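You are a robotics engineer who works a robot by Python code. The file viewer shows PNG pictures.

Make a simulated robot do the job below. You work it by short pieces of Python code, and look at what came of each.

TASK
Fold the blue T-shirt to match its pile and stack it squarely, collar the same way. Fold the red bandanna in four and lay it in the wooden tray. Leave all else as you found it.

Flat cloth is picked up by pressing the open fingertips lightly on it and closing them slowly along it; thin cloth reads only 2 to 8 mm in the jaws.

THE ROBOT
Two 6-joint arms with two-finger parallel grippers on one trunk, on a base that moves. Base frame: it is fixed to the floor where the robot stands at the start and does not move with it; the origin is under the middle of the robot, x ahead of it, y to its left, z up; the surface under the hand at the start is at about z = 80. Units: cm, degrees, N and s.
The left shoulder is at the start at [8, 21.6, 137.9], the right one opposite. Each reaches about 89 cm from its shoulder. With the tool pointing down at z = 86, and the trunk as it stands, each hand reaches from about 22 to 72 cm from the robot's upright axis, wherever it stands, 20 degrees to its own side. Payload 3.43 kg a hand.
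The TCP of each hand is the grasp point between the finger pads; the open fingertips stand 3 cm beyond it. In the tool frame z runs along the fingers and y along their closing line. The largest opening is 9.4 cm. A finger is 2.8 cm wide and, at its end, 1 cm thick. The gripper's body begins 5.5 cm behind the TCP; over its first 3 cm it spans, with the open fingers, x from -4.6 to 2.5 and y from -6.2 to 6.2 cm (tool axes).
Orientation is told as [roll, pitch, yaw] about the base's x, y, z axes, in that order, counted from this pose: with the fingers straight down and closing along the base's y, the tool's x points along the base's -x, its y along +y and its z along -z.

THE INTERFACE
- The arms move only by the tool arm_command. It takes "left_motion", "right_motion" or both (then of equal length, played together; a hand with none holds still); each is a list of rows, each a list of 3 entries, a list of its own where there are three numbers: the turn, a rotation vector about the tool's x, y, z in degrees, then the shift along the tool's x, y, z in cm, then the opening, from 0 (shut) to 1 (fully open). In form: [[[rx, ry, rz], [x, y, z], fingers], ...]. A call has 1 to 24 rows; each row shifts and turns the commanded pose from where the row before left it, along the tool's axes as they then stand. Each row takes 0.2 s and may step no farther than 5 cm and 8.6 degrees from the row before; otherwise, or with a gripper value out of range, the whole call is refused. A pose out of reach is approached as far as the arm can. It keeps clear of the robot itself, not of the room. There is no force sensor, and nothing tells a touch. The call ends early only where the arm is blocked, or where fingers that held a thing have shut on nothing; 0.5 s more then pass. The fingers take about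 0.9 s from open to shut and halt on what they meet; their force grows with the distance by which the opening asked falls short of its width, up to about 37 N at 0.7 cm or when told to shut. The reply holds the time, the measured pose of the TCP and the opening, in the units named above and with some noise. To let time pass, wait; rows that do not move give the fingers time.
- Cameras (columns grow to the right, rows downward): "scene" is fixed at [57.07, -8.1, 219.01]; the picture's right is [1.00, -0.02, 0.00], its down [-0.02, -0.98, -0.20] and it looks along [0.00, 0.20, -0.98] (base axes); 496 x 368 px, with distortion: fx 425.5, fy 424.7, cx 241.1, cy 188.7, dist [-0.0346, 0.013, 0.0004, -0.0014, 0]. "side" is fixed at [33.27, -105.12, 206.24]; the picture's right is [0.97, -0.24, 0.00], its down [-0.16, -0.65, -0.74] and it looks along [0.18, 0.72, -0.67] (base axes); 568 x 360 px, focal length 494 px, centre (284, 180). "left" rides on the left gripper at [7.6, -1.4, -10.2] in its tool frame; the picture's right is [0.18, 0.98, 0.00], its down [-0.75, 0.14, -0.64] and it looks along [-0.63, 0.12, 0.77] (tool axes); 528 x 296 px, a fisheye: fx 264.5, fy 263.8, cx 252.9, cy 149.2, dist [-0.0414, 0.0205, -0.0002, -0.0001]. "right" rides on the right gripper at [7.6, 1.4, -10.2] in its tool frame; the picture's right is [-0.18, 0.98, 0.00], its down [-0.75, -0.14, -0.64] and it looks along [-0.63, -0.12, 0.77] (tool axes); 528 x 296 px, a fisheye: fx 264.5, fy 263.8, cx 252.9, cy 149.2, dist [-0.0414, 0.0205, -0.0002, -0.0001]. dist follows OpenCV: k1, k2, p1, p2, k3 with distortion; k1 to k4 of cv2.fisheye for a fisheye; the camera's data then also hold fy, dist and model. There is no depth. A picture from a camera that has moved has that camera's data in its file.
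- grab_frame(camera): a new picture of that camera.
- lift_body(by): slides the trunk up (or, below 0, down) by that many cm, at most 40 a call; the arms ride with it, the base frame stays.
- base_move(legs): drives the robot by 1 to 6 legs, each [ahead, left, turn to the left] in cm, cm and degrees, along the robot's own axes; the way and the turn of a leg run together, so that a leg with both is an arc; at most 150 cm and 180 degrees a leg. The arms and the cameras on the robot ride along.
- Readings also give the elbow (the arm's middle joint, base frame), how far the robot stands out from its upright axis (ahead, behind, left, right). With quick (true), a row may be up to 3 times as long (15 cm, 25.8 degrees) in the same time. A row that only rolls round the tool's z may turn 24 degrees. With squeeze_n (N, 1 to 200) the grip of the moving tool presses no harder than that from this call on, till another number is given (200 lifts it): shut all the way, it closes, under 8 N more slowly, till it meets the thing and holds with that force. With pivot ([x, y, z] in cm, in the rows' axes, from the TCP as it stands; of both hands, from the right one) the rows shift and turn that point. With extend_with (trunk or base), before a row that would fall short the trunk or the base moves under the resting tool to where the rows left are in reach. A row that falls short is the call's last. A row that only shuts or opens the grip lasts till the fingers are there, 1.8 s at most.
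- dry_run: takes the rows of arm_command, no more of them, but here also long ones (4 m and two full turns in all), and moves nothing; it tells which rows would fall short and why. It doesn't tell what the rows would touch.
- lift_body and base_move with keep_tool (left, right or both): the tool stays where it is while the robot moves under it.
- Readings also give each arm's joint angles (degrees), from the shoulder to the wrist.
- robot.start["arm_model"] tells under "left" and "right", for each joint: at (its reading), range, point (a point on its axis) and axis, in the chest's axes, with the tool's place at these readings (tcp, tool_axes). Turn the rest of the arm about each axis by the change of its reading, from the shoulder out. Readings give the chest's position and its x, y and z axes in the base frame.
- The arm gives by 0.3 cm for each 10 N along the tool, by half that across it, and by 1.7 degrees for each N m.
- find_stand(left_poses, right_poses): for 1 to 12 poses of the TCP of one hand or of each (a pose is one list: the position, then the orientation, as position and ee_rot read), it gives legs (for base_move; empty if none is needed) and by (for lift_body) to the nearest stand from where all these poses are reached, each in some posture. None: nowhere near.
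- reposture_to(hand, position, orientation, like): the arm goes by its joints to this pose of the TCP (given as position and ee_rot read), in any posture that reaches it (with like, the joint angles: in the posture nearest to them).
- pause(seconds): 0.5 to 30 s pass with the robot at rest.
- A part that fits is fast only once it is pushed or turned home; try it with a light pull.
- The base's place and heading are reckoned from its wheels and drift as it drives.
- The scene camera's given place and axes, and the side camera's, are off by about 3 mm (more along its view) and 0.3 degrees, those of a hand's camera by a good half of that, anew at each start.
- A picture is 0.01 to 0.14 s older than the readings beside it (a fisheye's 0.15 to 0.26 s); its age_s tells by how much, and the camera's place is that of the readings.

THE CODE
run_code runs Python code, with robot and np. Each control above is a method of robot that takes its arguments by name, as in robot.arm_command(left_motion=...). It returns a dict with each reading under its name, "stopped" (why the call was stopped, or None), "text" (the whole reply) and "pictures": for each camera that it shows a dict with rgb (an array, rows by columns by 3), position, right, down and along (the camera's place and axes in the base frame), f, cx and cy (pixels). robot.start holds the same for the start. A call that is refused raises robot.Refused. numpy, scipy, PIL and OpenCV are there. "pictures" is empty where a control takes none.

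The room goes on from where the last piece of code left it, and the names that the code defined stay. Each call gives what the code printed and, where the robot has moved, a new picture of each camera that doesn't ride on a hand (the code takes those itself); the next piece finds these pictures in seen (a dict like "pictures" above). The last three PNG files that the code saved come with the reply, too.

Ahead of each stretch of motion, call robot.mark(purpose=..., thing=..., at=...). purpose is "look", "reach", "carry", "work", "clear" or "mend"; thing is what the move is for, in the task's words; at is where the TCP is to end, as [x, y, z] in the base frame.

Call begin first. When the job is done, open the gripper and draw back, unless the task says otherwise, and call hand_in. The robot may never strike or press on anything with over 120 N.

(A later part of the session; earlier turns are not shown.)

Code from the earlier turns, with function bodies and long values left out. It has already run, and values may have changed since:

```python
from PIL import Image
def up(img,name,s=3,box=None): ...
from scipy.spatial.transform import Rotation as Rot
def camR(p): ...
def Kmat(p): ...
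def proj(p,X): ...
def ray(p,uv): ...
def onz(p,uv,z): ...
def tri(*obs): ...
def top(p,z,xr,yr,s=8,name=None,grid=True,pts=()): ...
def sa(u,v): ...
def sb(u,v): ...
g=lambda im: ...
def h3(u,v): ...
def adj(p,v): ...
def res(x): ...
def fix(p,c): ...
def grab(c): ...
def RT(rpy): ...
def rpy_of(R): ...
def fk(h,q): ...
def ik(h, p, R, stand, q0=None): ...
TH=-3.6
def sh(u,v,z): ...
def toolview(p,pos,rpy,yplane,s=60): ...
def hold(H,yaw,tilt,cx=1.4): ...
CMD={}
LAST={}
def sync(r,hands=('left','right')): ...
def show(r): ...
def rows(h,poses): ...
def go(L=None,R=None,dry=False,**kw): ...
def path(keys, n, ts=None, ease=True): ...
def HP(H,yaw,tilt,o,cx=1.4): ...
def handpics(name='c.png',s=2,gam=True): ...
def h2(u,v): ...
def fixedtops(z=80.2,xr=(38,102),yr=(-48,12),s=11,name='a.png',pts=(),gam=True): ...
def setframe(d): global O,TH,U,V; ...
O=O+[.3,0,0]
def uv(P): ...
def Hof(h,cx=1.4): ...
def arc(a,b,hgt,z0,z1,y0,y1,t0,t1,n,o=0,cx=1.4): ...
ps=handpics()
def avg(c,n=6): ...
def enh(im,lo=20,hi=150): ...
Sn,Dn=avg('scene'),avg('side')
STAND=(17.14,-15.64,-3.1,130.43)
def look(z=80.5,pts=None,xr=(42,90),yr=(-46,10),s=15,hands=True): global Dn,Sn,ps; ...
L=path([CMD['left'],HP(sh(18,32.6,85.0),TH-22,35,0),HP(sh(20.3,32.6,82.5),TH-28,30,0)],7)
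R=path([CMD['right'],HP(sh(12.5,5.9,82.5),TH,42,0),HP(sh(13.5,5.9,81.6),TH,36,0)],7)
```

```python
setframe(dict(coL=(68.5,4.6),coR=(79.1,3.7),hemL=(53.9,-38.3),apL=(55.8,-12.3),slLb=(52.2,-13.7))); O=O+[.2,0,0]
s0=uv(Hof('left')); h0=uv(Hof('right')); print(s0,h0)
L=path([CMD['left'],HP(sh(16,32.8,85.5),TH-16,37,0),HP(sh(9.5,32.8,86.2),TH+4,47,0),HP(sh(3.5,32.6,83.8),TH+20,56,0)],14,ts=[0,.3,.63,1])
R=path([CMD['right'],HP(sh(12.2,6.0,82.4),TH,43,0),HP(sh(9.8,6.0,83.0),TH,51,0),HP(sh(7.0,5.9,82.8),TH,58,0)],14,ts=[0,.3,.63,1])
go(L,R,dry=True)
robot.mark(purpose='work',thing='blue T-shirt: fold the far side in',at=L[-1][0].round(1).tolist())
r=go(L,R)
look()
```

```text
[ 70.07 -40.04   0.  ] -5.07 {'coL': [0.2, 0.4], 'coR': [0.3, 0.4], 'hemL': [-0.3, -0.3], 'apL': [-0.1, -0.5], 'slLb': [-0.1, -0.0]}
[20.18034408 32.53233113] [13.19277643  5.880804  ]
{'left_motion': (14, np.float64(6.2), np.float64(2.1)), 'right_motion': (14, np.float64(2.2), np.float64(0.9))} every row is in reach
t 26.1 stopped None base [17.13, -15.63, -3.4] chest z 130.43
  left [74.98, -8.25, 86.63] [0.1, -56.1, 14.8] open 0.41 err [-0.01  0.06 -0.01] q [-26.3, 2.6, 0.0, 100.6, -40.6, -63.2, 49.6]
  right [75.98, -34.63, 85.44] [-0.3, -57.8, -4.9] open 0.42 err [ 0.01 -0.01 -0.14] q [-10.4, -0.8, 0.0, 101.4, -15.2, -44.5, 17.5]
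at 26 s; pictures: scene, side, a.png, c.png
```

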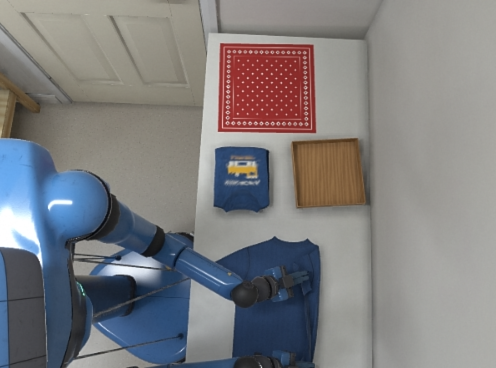

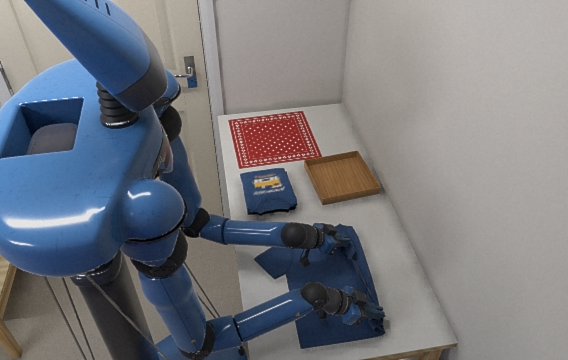

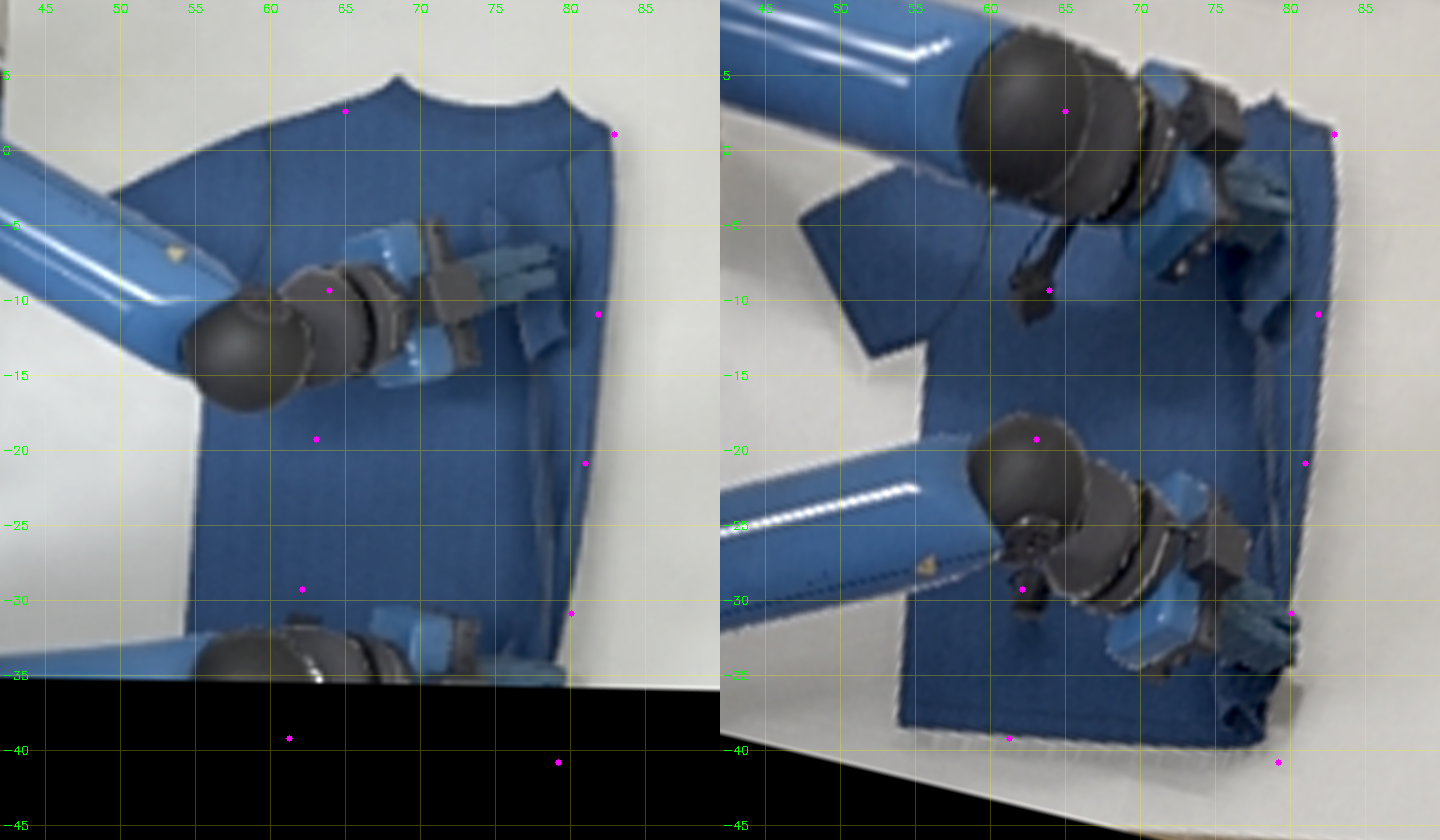

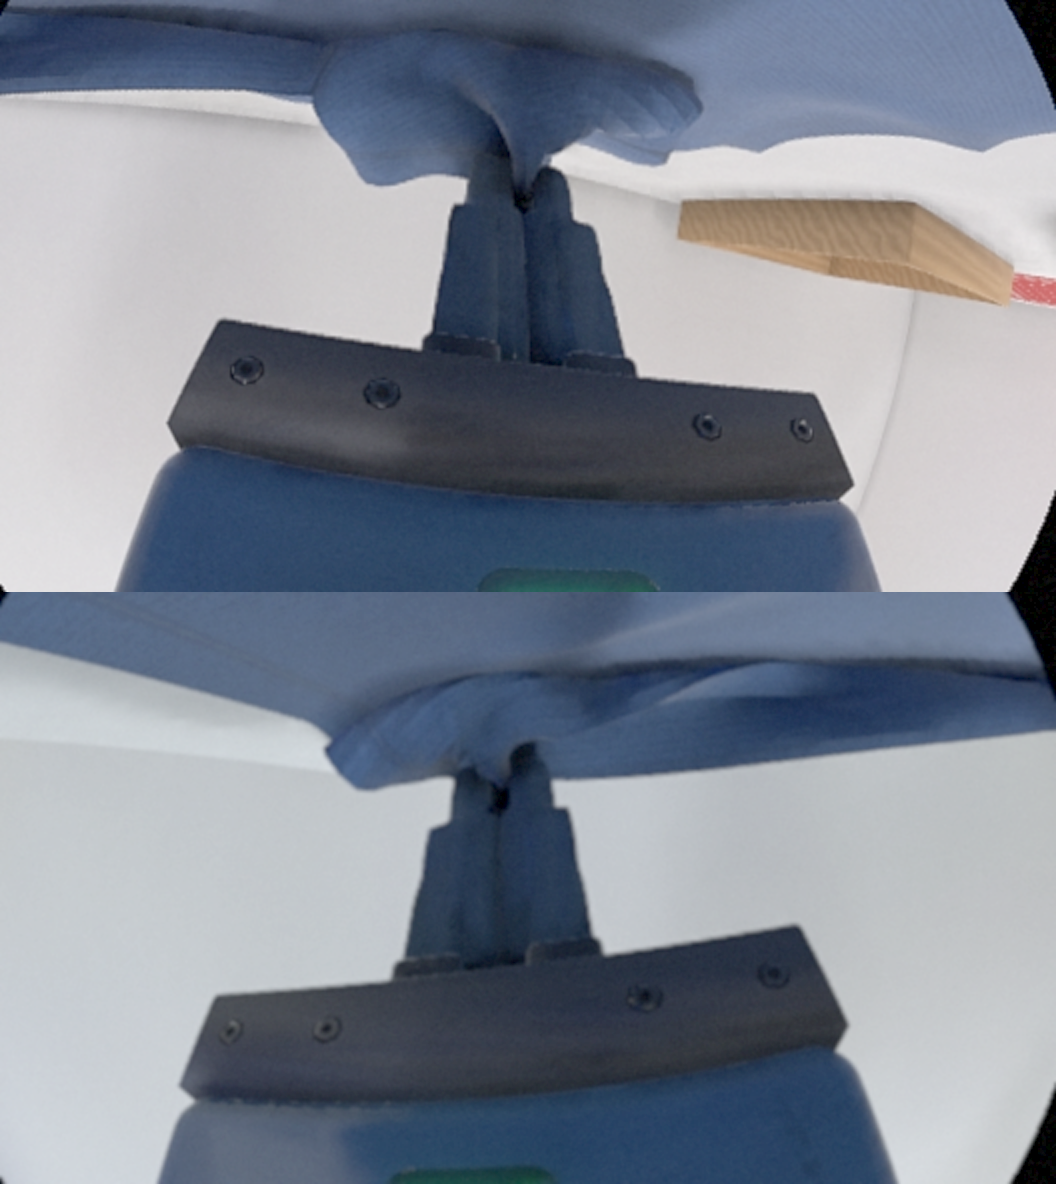

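```python
L=path([CMD['left'],HP(sh(2.0,32.3,83.3),TH+22,58,0),HP(sh(0.5,32.1,83.2),TH+22,58,4.5)],7,ts=[0,.4,1],ease=False)
R=path([CMD['right'],HP(sh(5.8,5.8,82.4),TH,58,0),HP(sh(4.5,5.4,82.3),TH,58,4.5)],7,ts=[0,.4,1],ease=False)
robot.mark(purpose='clear',thing='blue T-shirt: let go of the far side',at=L[-1][0].round(1).tolist())
r=go(L,R)
look()
```

```text
t 27.8 stopped None base [17.13, -15.63, -3.4] chest z 130.43
  left [71.87, -8.57, 85.98] [-0.2, -57.9, 17.2] open 4.49 err [-0.01  0.06  0.  ] q [-30.4, -1.1, 0.0, 102.7, -46.1, -65.0, 56.5]
  right [73.43, -34.9, 84.94] [-0.2, -57.8, -5.0] open 4.49 err [-0.01 -0.01 -0.14] q [-10.5, -4.8, 0.0, 104.8, -15.5, -43.9, 18.0]
at 28 s; pictures: scene, side, a.png, c.png
```

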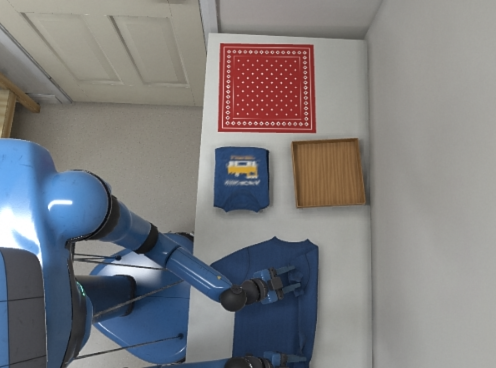

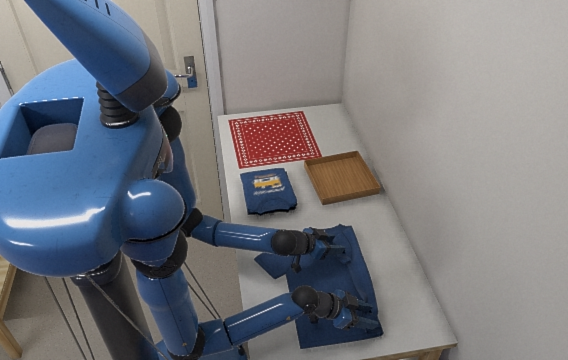

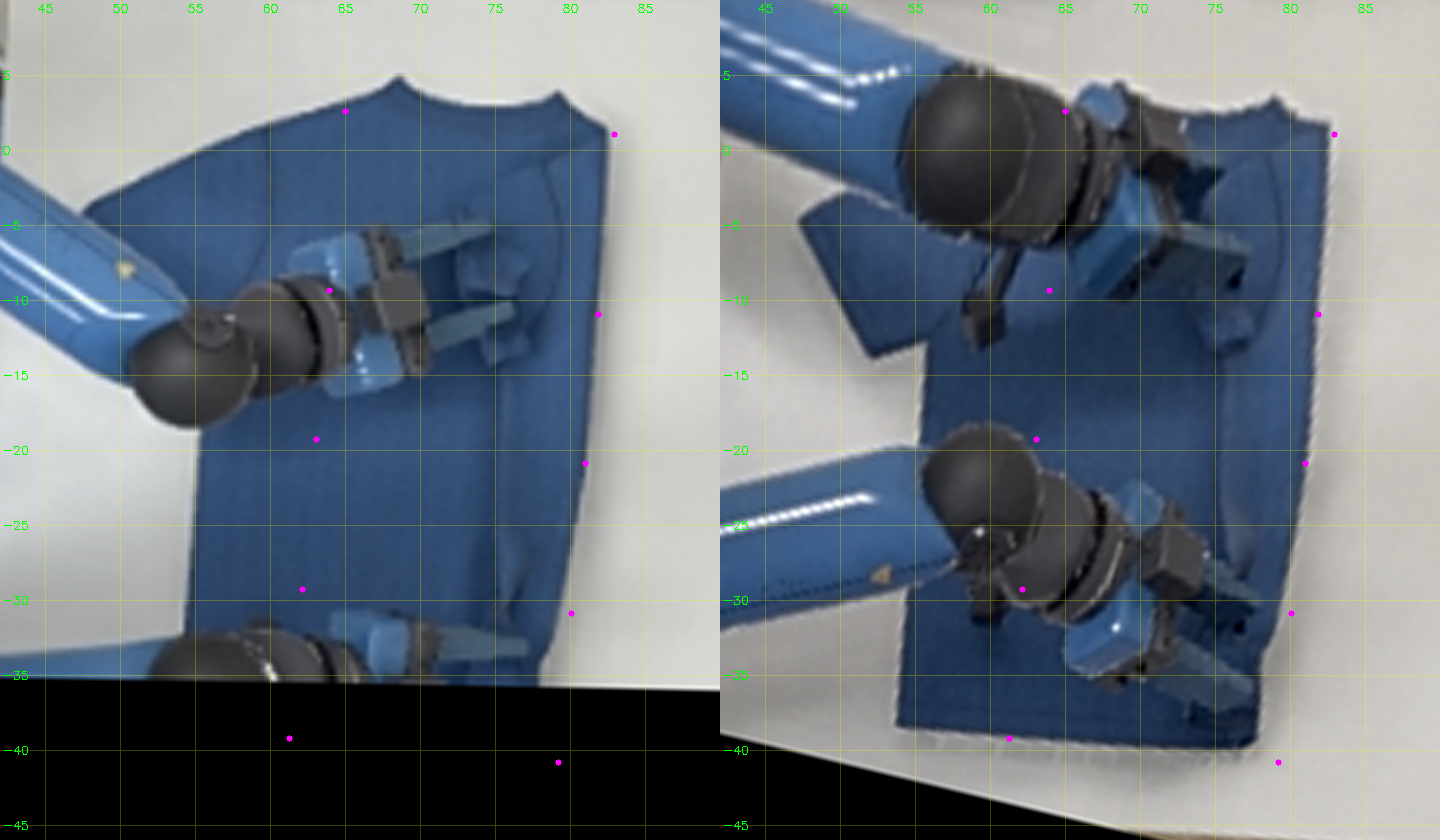

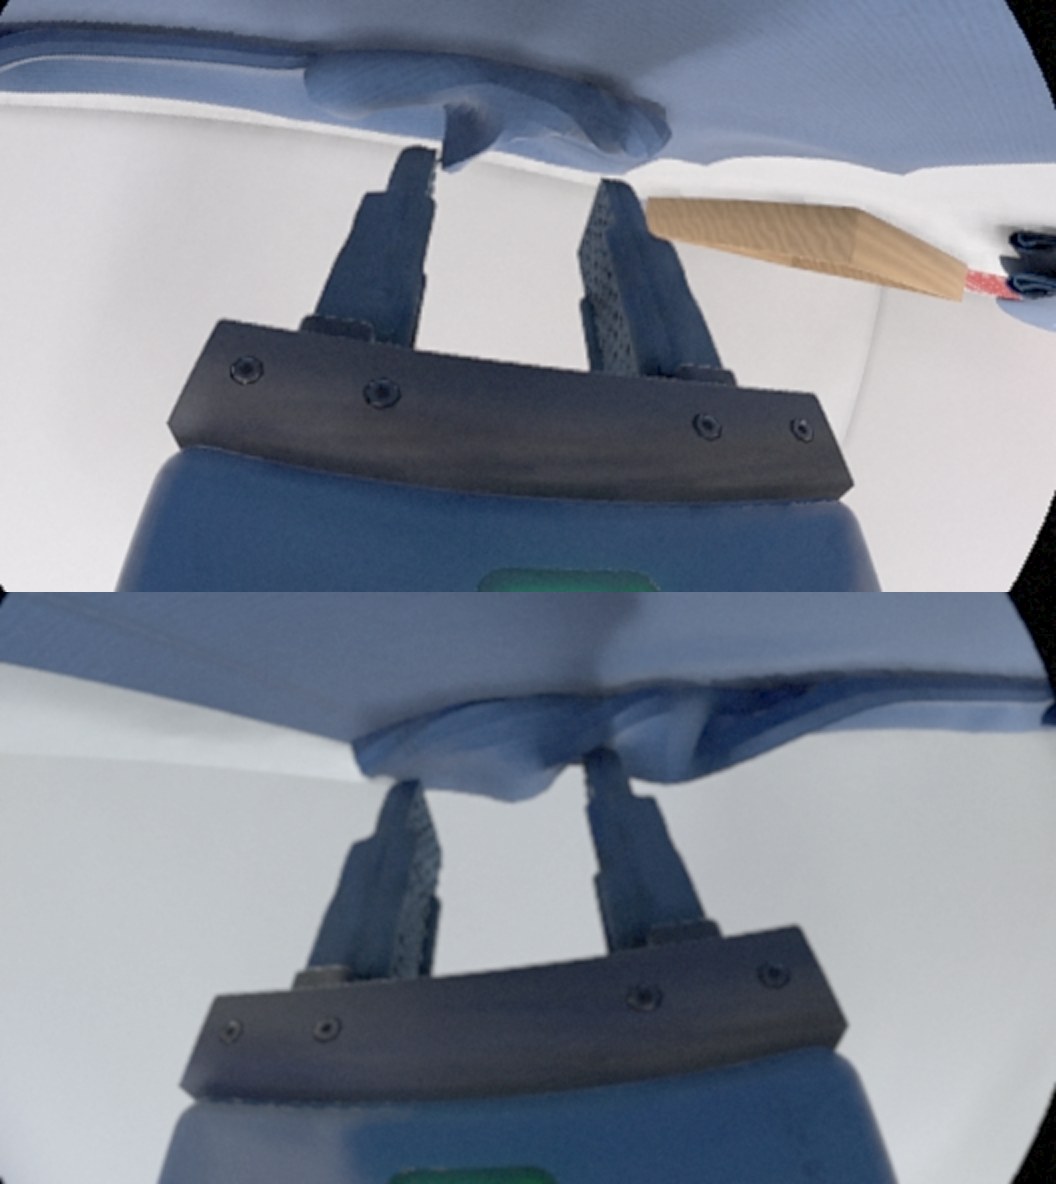

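```python
L=path([CMD['left'],HP(sh(3.8,30.8,83.2),TH+15,42,3.6),HP(sh(4.2,30.4,81.0),TH+12,36,3.6),HP(sh(2.5,30.1,80.75),TH+12,35,3.6),HP(sh(-6,28.6,80.7),TH+12,30,3.6),HP(sh(-9,28.6,84),TH+14,28,3.6)],20,ts=[0,.22,.38,.48,.86,1],ease=False)
R=path([CMD['right'],HP(sh(6.8,5.2,83.0),TH,43,4.5),HP(sh(7.0,5.2,81.1),TH,36,4.5),HP(sh(5.8,5.2,80.8),TH,35,4.5),HP(sh(-0.5,5.0,80.7),TH,30,4.5),HP(sh(-3,5,84),TH,28,4.5)],20,ts=[0,.22,.38,.48,.86,1],ease=False)
go(L,R,dry=True)
robot.mark(purpose='work',thing='blue T-shirt: smooth the far flap',at=L[-1][0].round(1).tolist())
r=go(L,R)
look()
```

```text
{'left_motion': (20, np.float64(4.0), np.float64(1.9)), 'right_motion': (20, np.float64(3.4), np.float64(1.8))} every row is in reach
t 32.3 stopped None base [17.12, -15.63, -3.4] chest z 130.43
  left [63.63, -10.78, 87.26] [0.1, -28.0, 8.9] open 3.58 err [-0.04 -0.   -0.05] q [-29.5, -0.8, 0.0, 118.0, -18.3, -95.3, 36.2]
  right [67.56, -34.72, 87.18] [-0.1, -27.7, -5.2] open 4.49 err [ 0.    0.05 -0.13] q [-9.2, 1.1, 0.0, 115.8, -5.4, -89.7, 10.1]
at 32 s; pictures: scene, side, a.png, c.png
```

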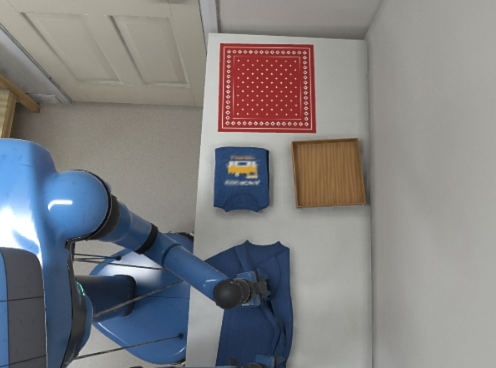

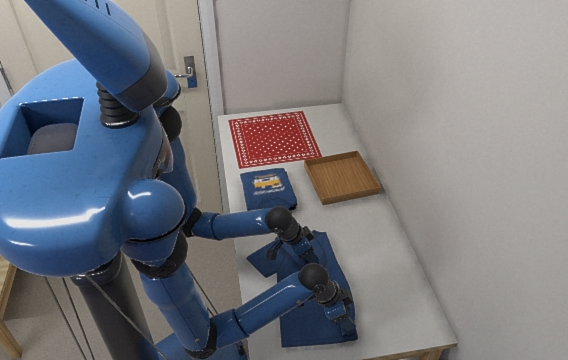

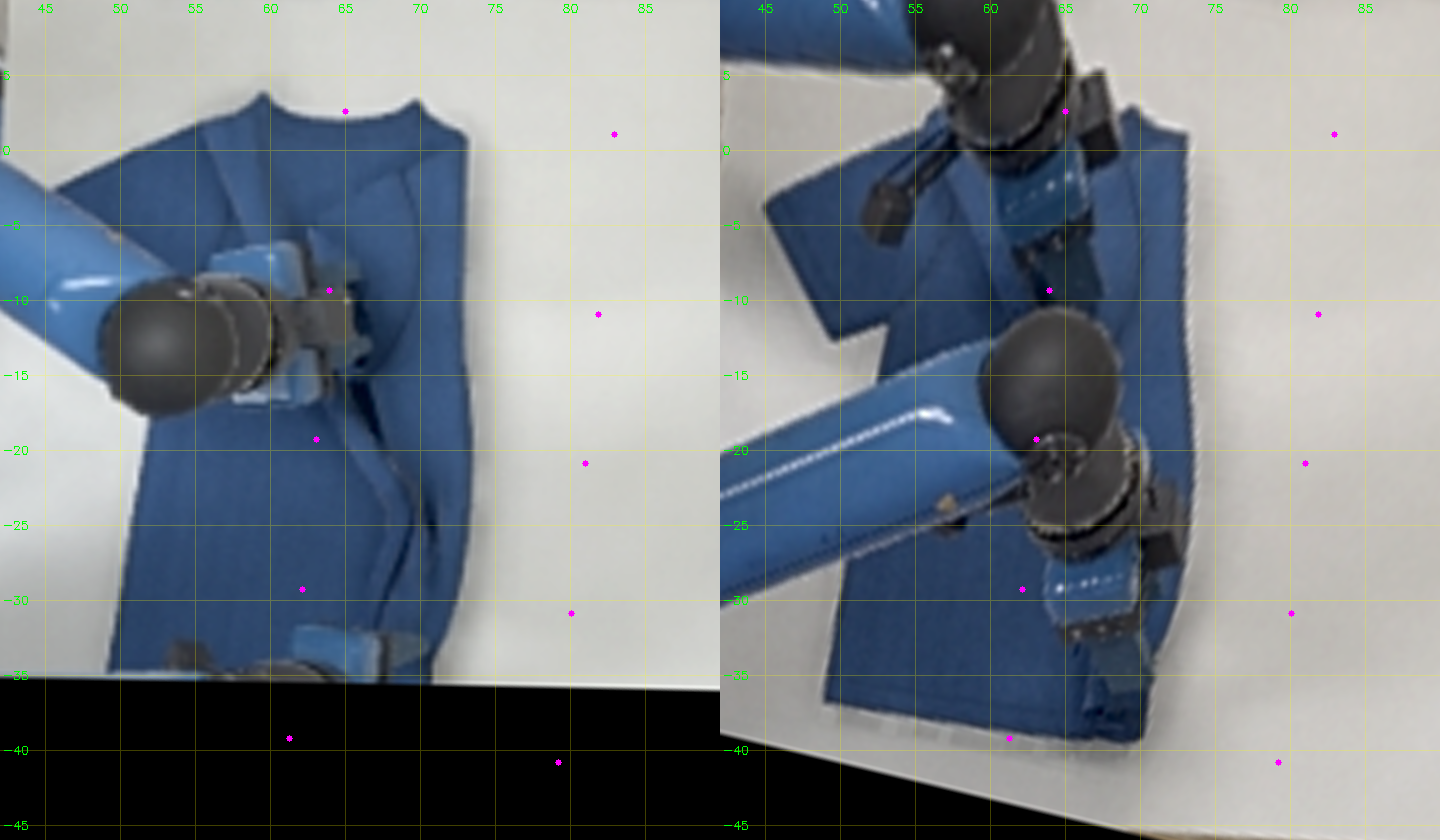

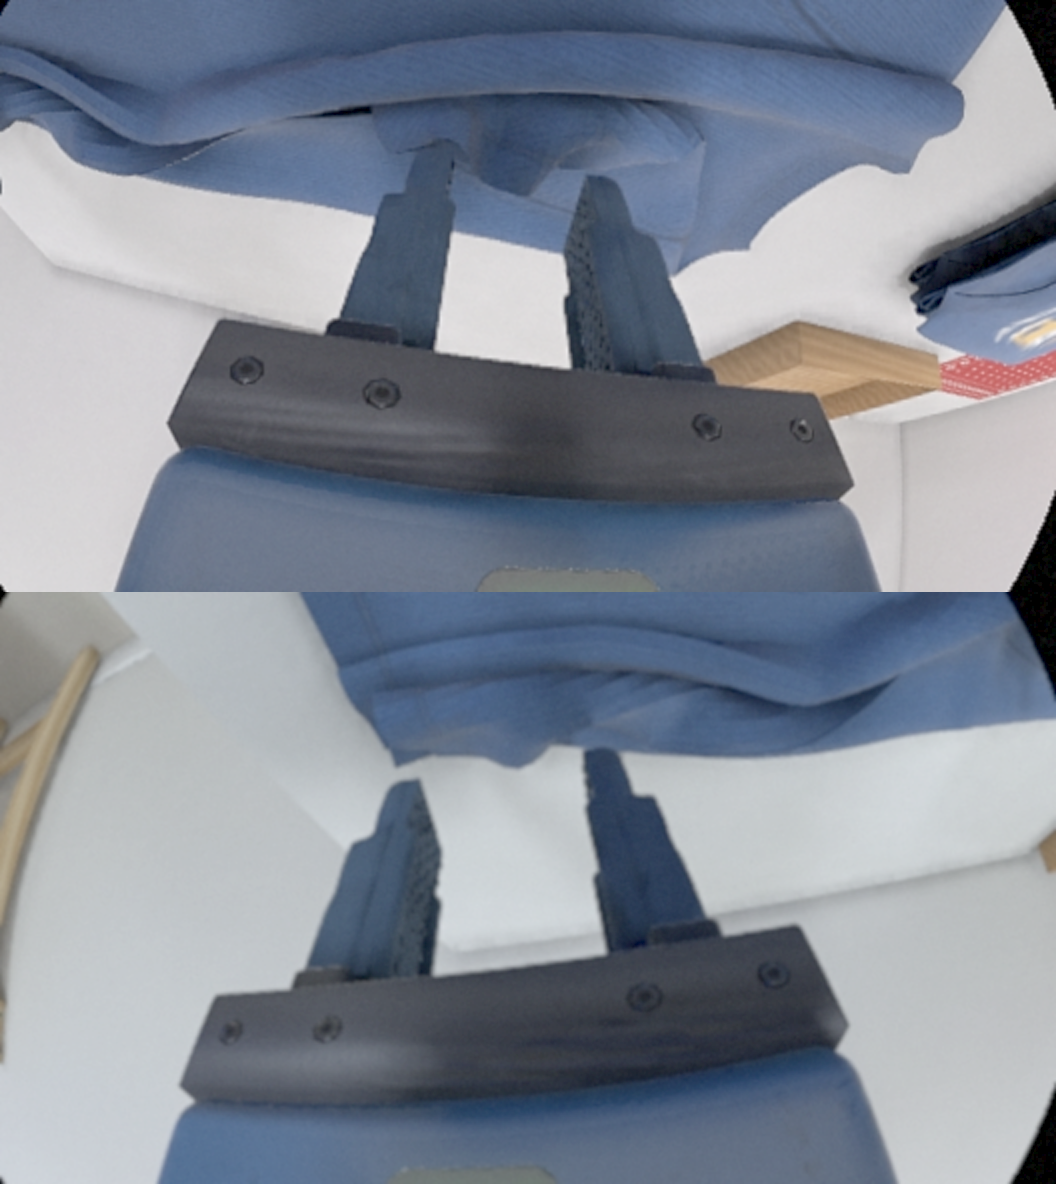

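```python
def TP(H,yaw,o,tilt=0,roll=0):
    # H = centre of the fingertips' end; tilt about closing axis, roll about the tool's x
    R=RT([0,0,yaw])@Rot.from_euler('y',-tilt,degrees=True).as_matrix()@Rot.from_euler('x',roll,degrees=True).as_matrix()
    return (np.array(H,float)-R@np.array([0,0,3.]),R,o)
print(rpy_of(TP([0,0,0],0,0,20)[1]))
for cz in (138,142,146):
  for n,h,k in [('cuff','left',TP([48.5,-6.2,80],-63,3.5)),('pull','left',TP([42,-8,81],-63,0)),('mid','left',TP([52,-8,86],-95,0)),('end','left',TP([62,-8,81.5],-125,0)),('hem','right',TP([51.5,-35.5,80],82,3.5)),('hem2','right',TP([47.5,-35.5,83],82,3.5))]:
    q,e,pts=ik(h,k[0],k[1],(17.14,-15.64,-3.1,cz),LAST[h+'_joint angles']); print(cz,n,q.round(),round(e,2),pts[3].round())
```

```text
[  0. -20.   0.]
138 cuff [-25. -17.   0. 116.   0. -99. -35.] 0.0 [ 20.   9. 102.]
138 pull [-37. -24.   0. 122.   0. -99. -22.] 0.0 [ 18.  13. 103.]
138 mid [ -25.   -9.    0.  120.    0. -111.  -67.] 0.0 [ 25.   6. 102.]
138 end [ -18.    4.    0.   98.    0. -102. -104.] 0.0 [ 32.   3. 102.]
138 hem [  -7.  -13.    0.  112.    0. -100.  -78.] 0.0 [ 20. -38. 102.]
138 hem2 [  -8.  -19.    0.  122.    0. -104.  -77.] 0.0 [ 16. -38. 102.]
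142 cuff [-25. -17.   0. 108.   0. -92. -35.] 0.0 [ 20.   9. 106.]
142 pull [-37. -24.   0. 115.   0. -92. -22.] 0.0 [ 18.  13. 107.]
142 mid [ -25.  -10.    0.  114.    0. -103.  -67.] 0.0 [ 24.   7. 106.]
142 end [ -18.    4.    0.   91.    0.  -95. -104.] 0.0 [ 32.   3. 106.]
142 hem [ -7. -13.   0. 105.   0. -92. -78.] 0.0 [ 20. -38. 106.]
142 hem2 [ -8. -19.   0. 116.   0. -97. -77.] 0.0 [ 16. -38. 107.]
146 cuff [-25. -16.   0. 100.   0. -85. -35.] 0.0 [ 21.   8. 110.]
146 pull [-37. -23.   0. 107.   0. -85. -22.] 0.0 [ 18.  12. 111.]
146 mid [-25. -10.   0. 107.   0. -96. -67.] 0.0 [ 24.   7. 110.]
146 end [ -18.    5.    0.   83.    0.  -87. -104.] 0.0 [ 32.   3. 110.]
146 hem [ -7. -12.   0.  97.   0. -85. -78.] 0.0 [ 20. -38. 110.]
146 hem2 [ -8. -19.   0. 108.   0. -89. -77.] 0.0 [ 16. -38. 110.]
at 32 s; pictures: none, as the robot has not moved
```

```python
robot.mark(purpose='reach',thing='blue T-shirt: near cuff and near hem corner',at=[48.5,-6.2,83])
r=robot.lift_body(by=10); sync(r); show(r)
look(z=80.2,xr=(36,84),pts=[])
```

```text
t 34.1 stopped None base [17.12, -15.63, -3.4] chest z 140.46
  left [63.62, -10.79, 97.22] [0.2, -28.0, 8.8] open 3.58 err [0. 0. 0.] q [-29.6, -0.8, 0.0, 117.9, -18.3, -95.2, 36.3]
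  right [67.57, -34.75, 97.11] [-0.1, -27.6, -5.2] open 4.49 err [0. 0. 0.] q [-9.2, 1.0, 0.0, 115.7, -5.4, -89.6, 10.1]
at 34 s; pictures: scene, side, a.png, c.png
```

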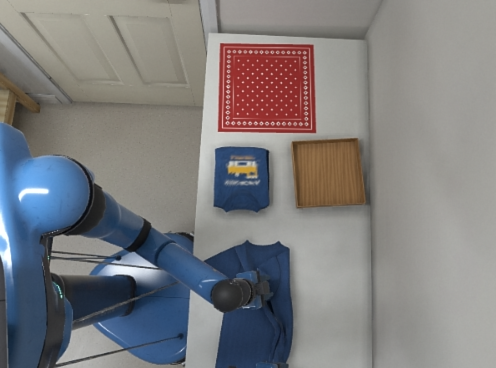

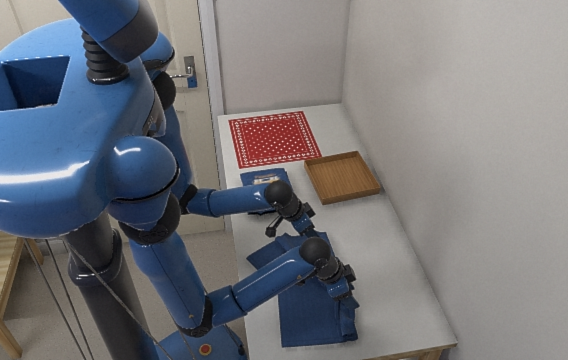

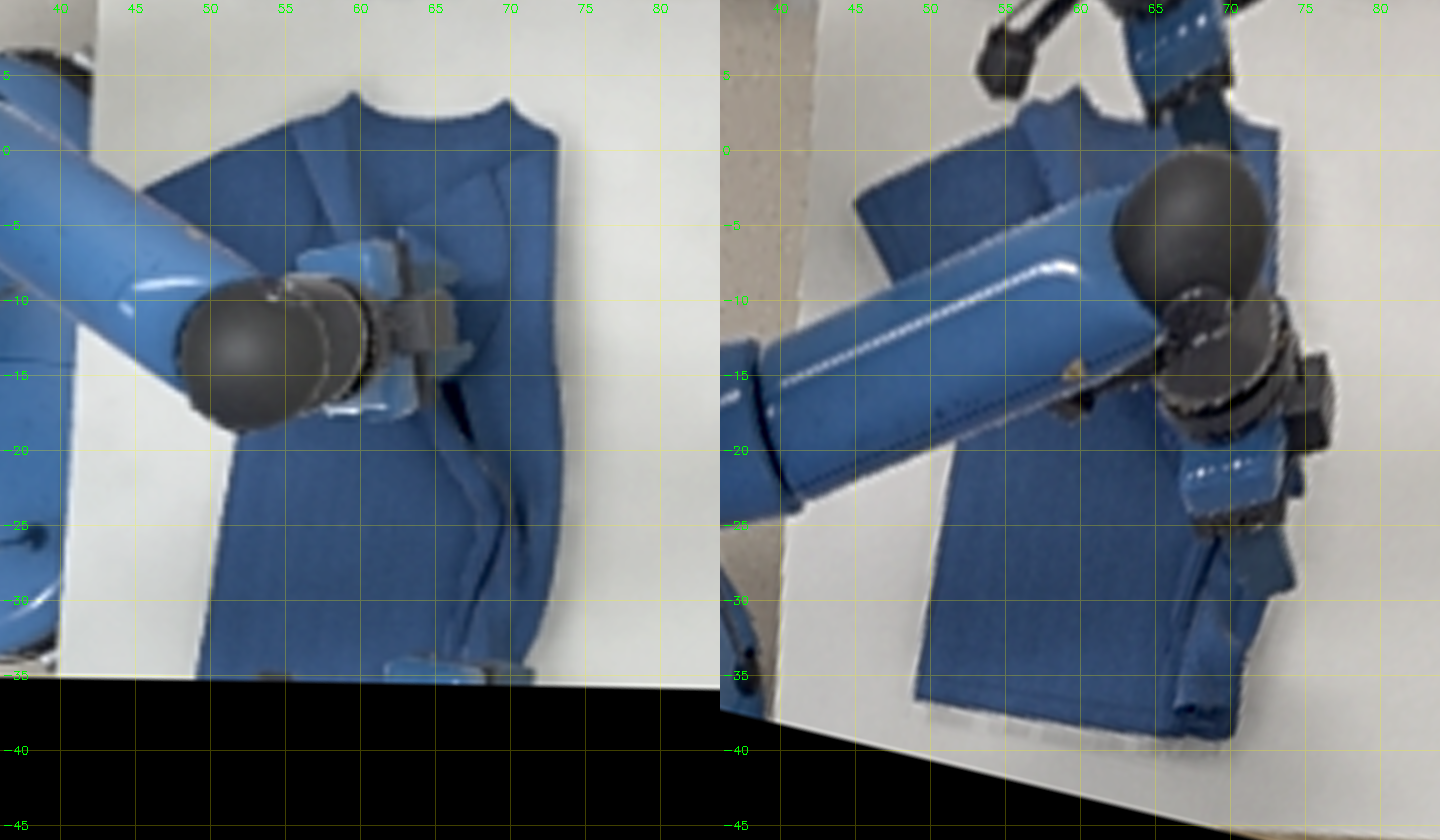

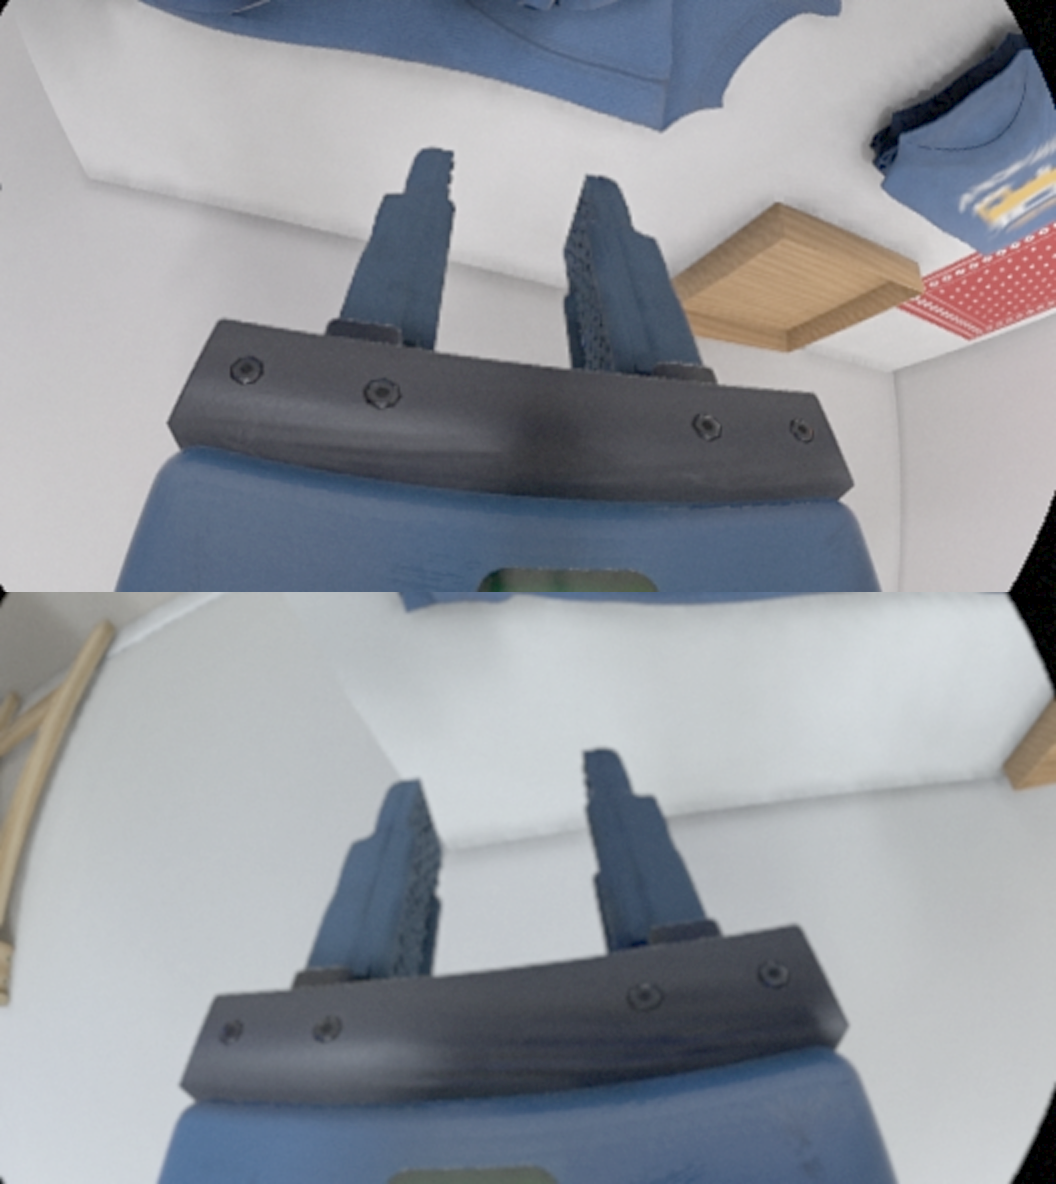

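```python
cS=np.array([49.0,-6.4]); cH=np.array([51.3,-35.2])
L=path([CMD['left'],TP([53,-7.5,89],-38,3.5,10),TP([*cS,82.5],-64,3.5)],14); R=path([CMD['right'],TP([56,-35,89],48,3.6,10),TP([*cH,82.5],81.3,3.0)],14)
go(L,R,dry=True)
r=go(L,R)
ps=handpics()
a=top(ps['left'],80.2,(38,60),(-18,4),30,pts=[cS]); b=top(ps['right'],80.2,(40,62),(-44,-22),30,pts=[cH]); Image.fromarray(g(np.hstack([a,b]))).save('b.png')
look(z=80.2,xr=(36,84),pts=[],hands=False)
```

```text
{'left_motion': (14, np.float64(7.1), np.float64(1.8)), 'right_motion': (14, np.float64(8.3), np.float64(1.8))} every row is in reach
t 37.4 stopped None base [17.13, -15.63, -3.3] chest z 140.46
  left [48.99, -6.38, 85.53] [-0.1, -0.2, -63.8] open 3.58 err [-0.01  0.02  0.03] q [-24.4, -15.7, 0.0, 115.0, 0.2, -99.1, -36.3]
  right [51.27, -35.17, 85.53] [-0.1, 0.1, 81.4] open 3.09 err [-0.03  0.03  0.03] q [-8.0, -12.9, 0.0, 112.7, -0.1, -99.7, -76.4]
at 37 s; pictures: scene, side, c.png, b.png, a.png
```

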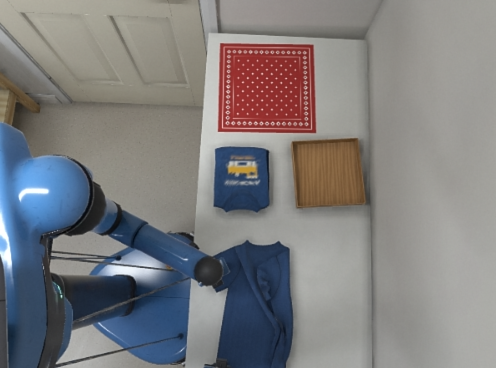

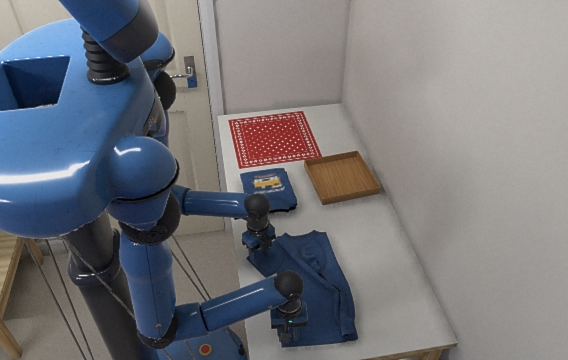

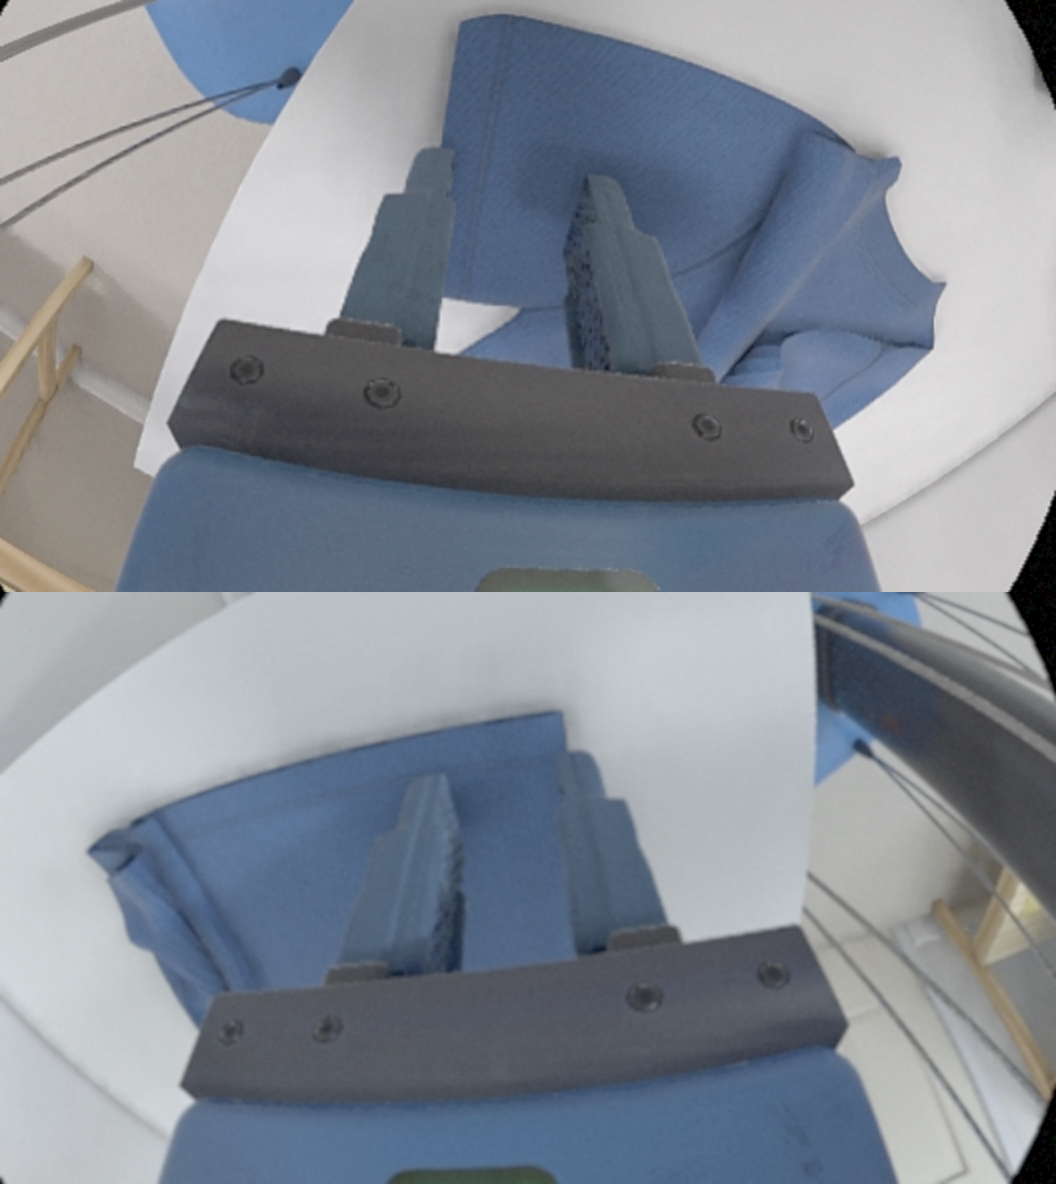

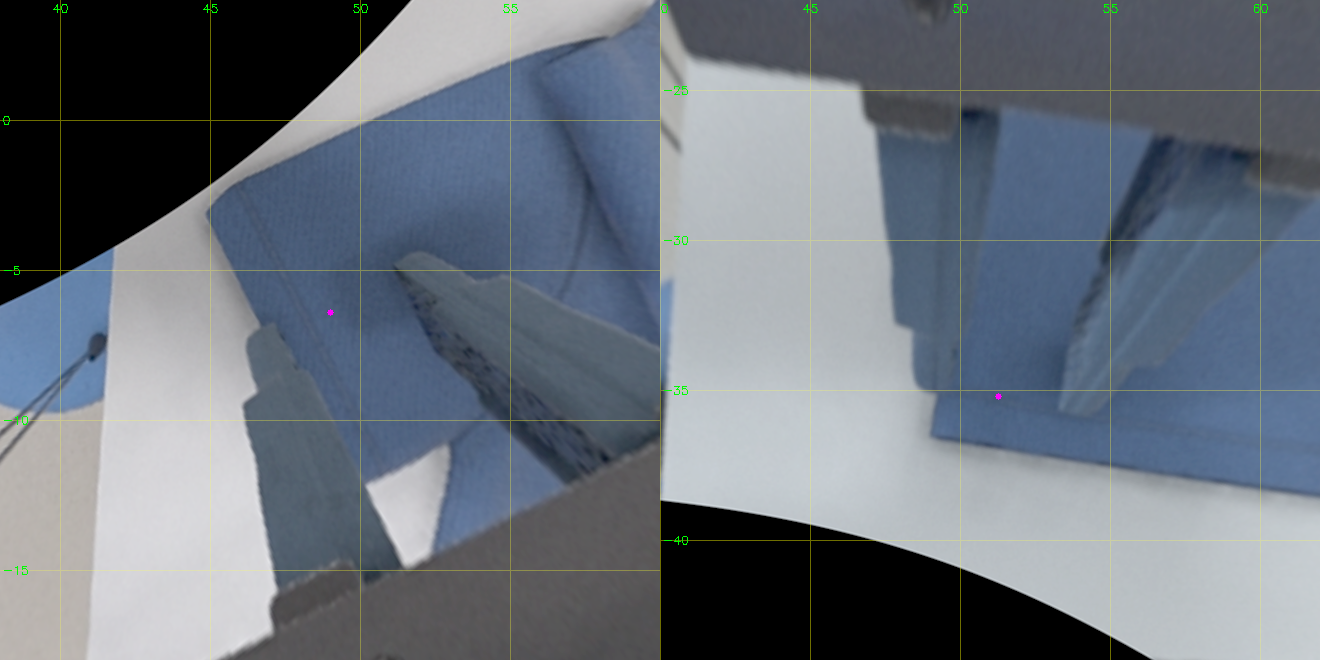

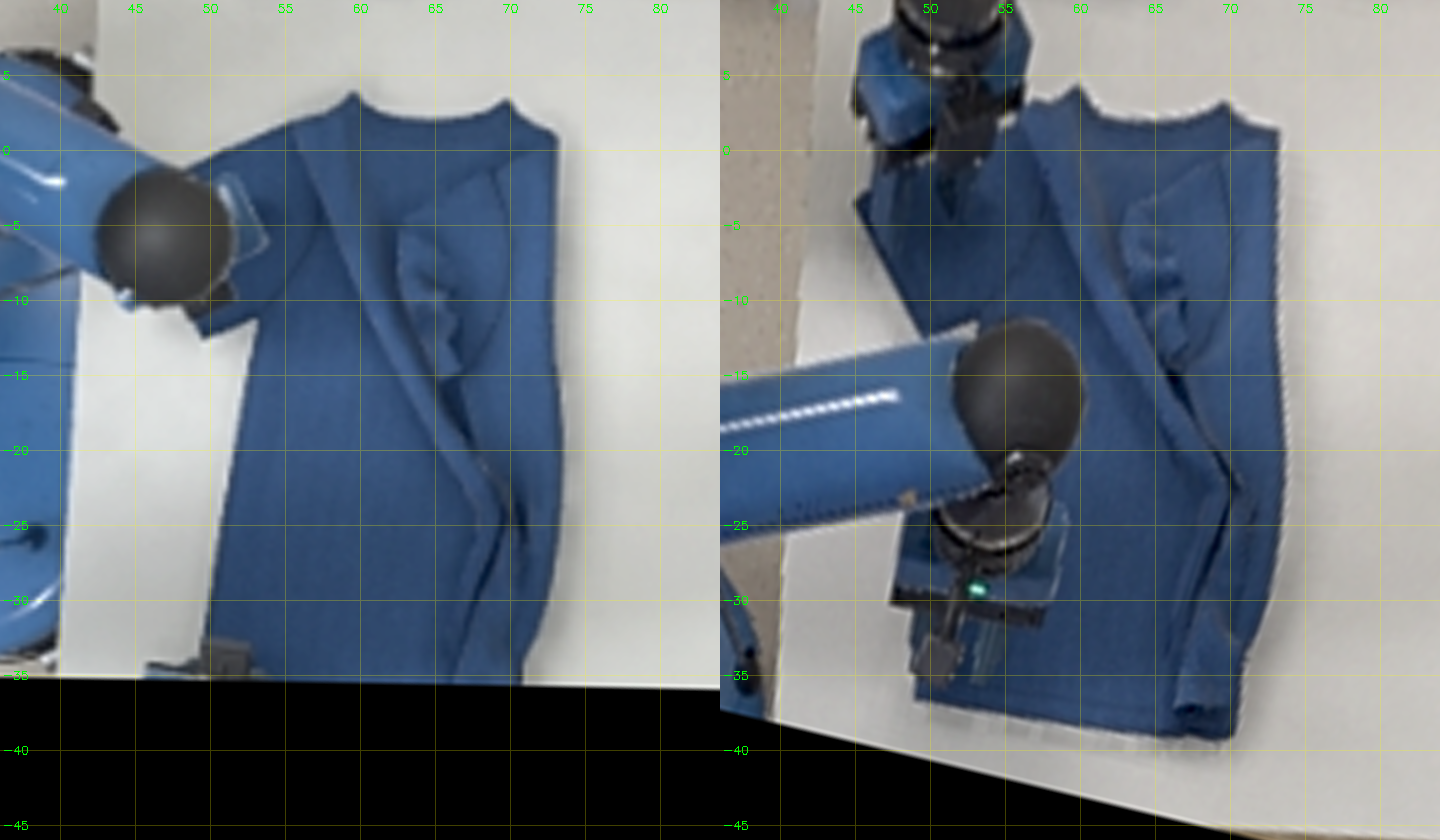

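```python
nS=np.array([.898,.439]); nH=np.array([.988,-.151])
cS=cS+[.15,.15]
L=path([CMD['left'],TP([*cS,80.0],-64,3.5)],4); R=path([CMD['right'],TP([*cH,80.0],81.3,3.0)],4)
L+=path([L[-1],TP([*(cS-1.5*nS),80.0],-64,0)],9,ease=False); R+=path([R[-1],TP([*(cH-1.25*nH),80.0],81.3,0)],9,ease=False)
L+=[L[-1]]; R+=[R[-1]]
r=go(L,R)
ps=handpics('b.png')
if r['left_opening']>.15 and r['right_opening']>.15:
    pS=cS-1.5*nS+[-5.3,-.5]; pH=cH-1.25*nH+[-1.6,-1.0]
    L=path([CMD['left'],TP([*(cS-1.5*nS+[-1,-.1]),80.8],-64,0),TP([*pS,81.0],-64,0)],8); R=path([CMD['right'],TP([*(cH-1.25*nH+[-.3,-.2]),80.7],81.3,0),TP([*pH,80.8],82,0)],8)
    robot.mark(purpose='mend',thing='blue T-shirt: pull the ridge flat',at=L[-1][0].round(1).tolist())
    r=go(L,R)
look(z=80.2,xr=(36,84),pts=[])
```

```text
t 40.4 stopped None base [17.13, -15.63, -3.3] chest z 140.47
  left [47.87, -6.95, 83.26] [0.3, -0.3, -63.8] open 0.41 err [ 0.07 -0.04  0.26] q [-27.0, -17.0, 0.0, 111.9, -0.1, -94.5, -33.8]
  right [50.19, -35.03, 83.26] [-0.4, 0.3, 81.1] open 0.22 err [ 0.12 -0.02  0.26] q [-8.7, -14.7, 0.0, 110.0, -0.4, -95.1, -75.5]
t 42.5 stopped None base [17.13, -15.63, -3.4] chest z 140.46
  left [42.49, -7.44, 83.99] [-0.1, -0.1, -63.8] open 0.34 err [-0.01 -0.03 -0.01] q [-35.3, -23.6, 0.0, 118.0, 0.2, -94.3, -25.4]
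  right [48.52, -35.98, 83.86] [0.0, 0.3, 81.7] open 0.22 err [0.06 0.03 0.06] q [-6.9, -17.3, 0.0, 113.3, -0.3, -96.0, -77.9]
at 43 s; pictures: scene, side, b.png, a.png, c.png
```

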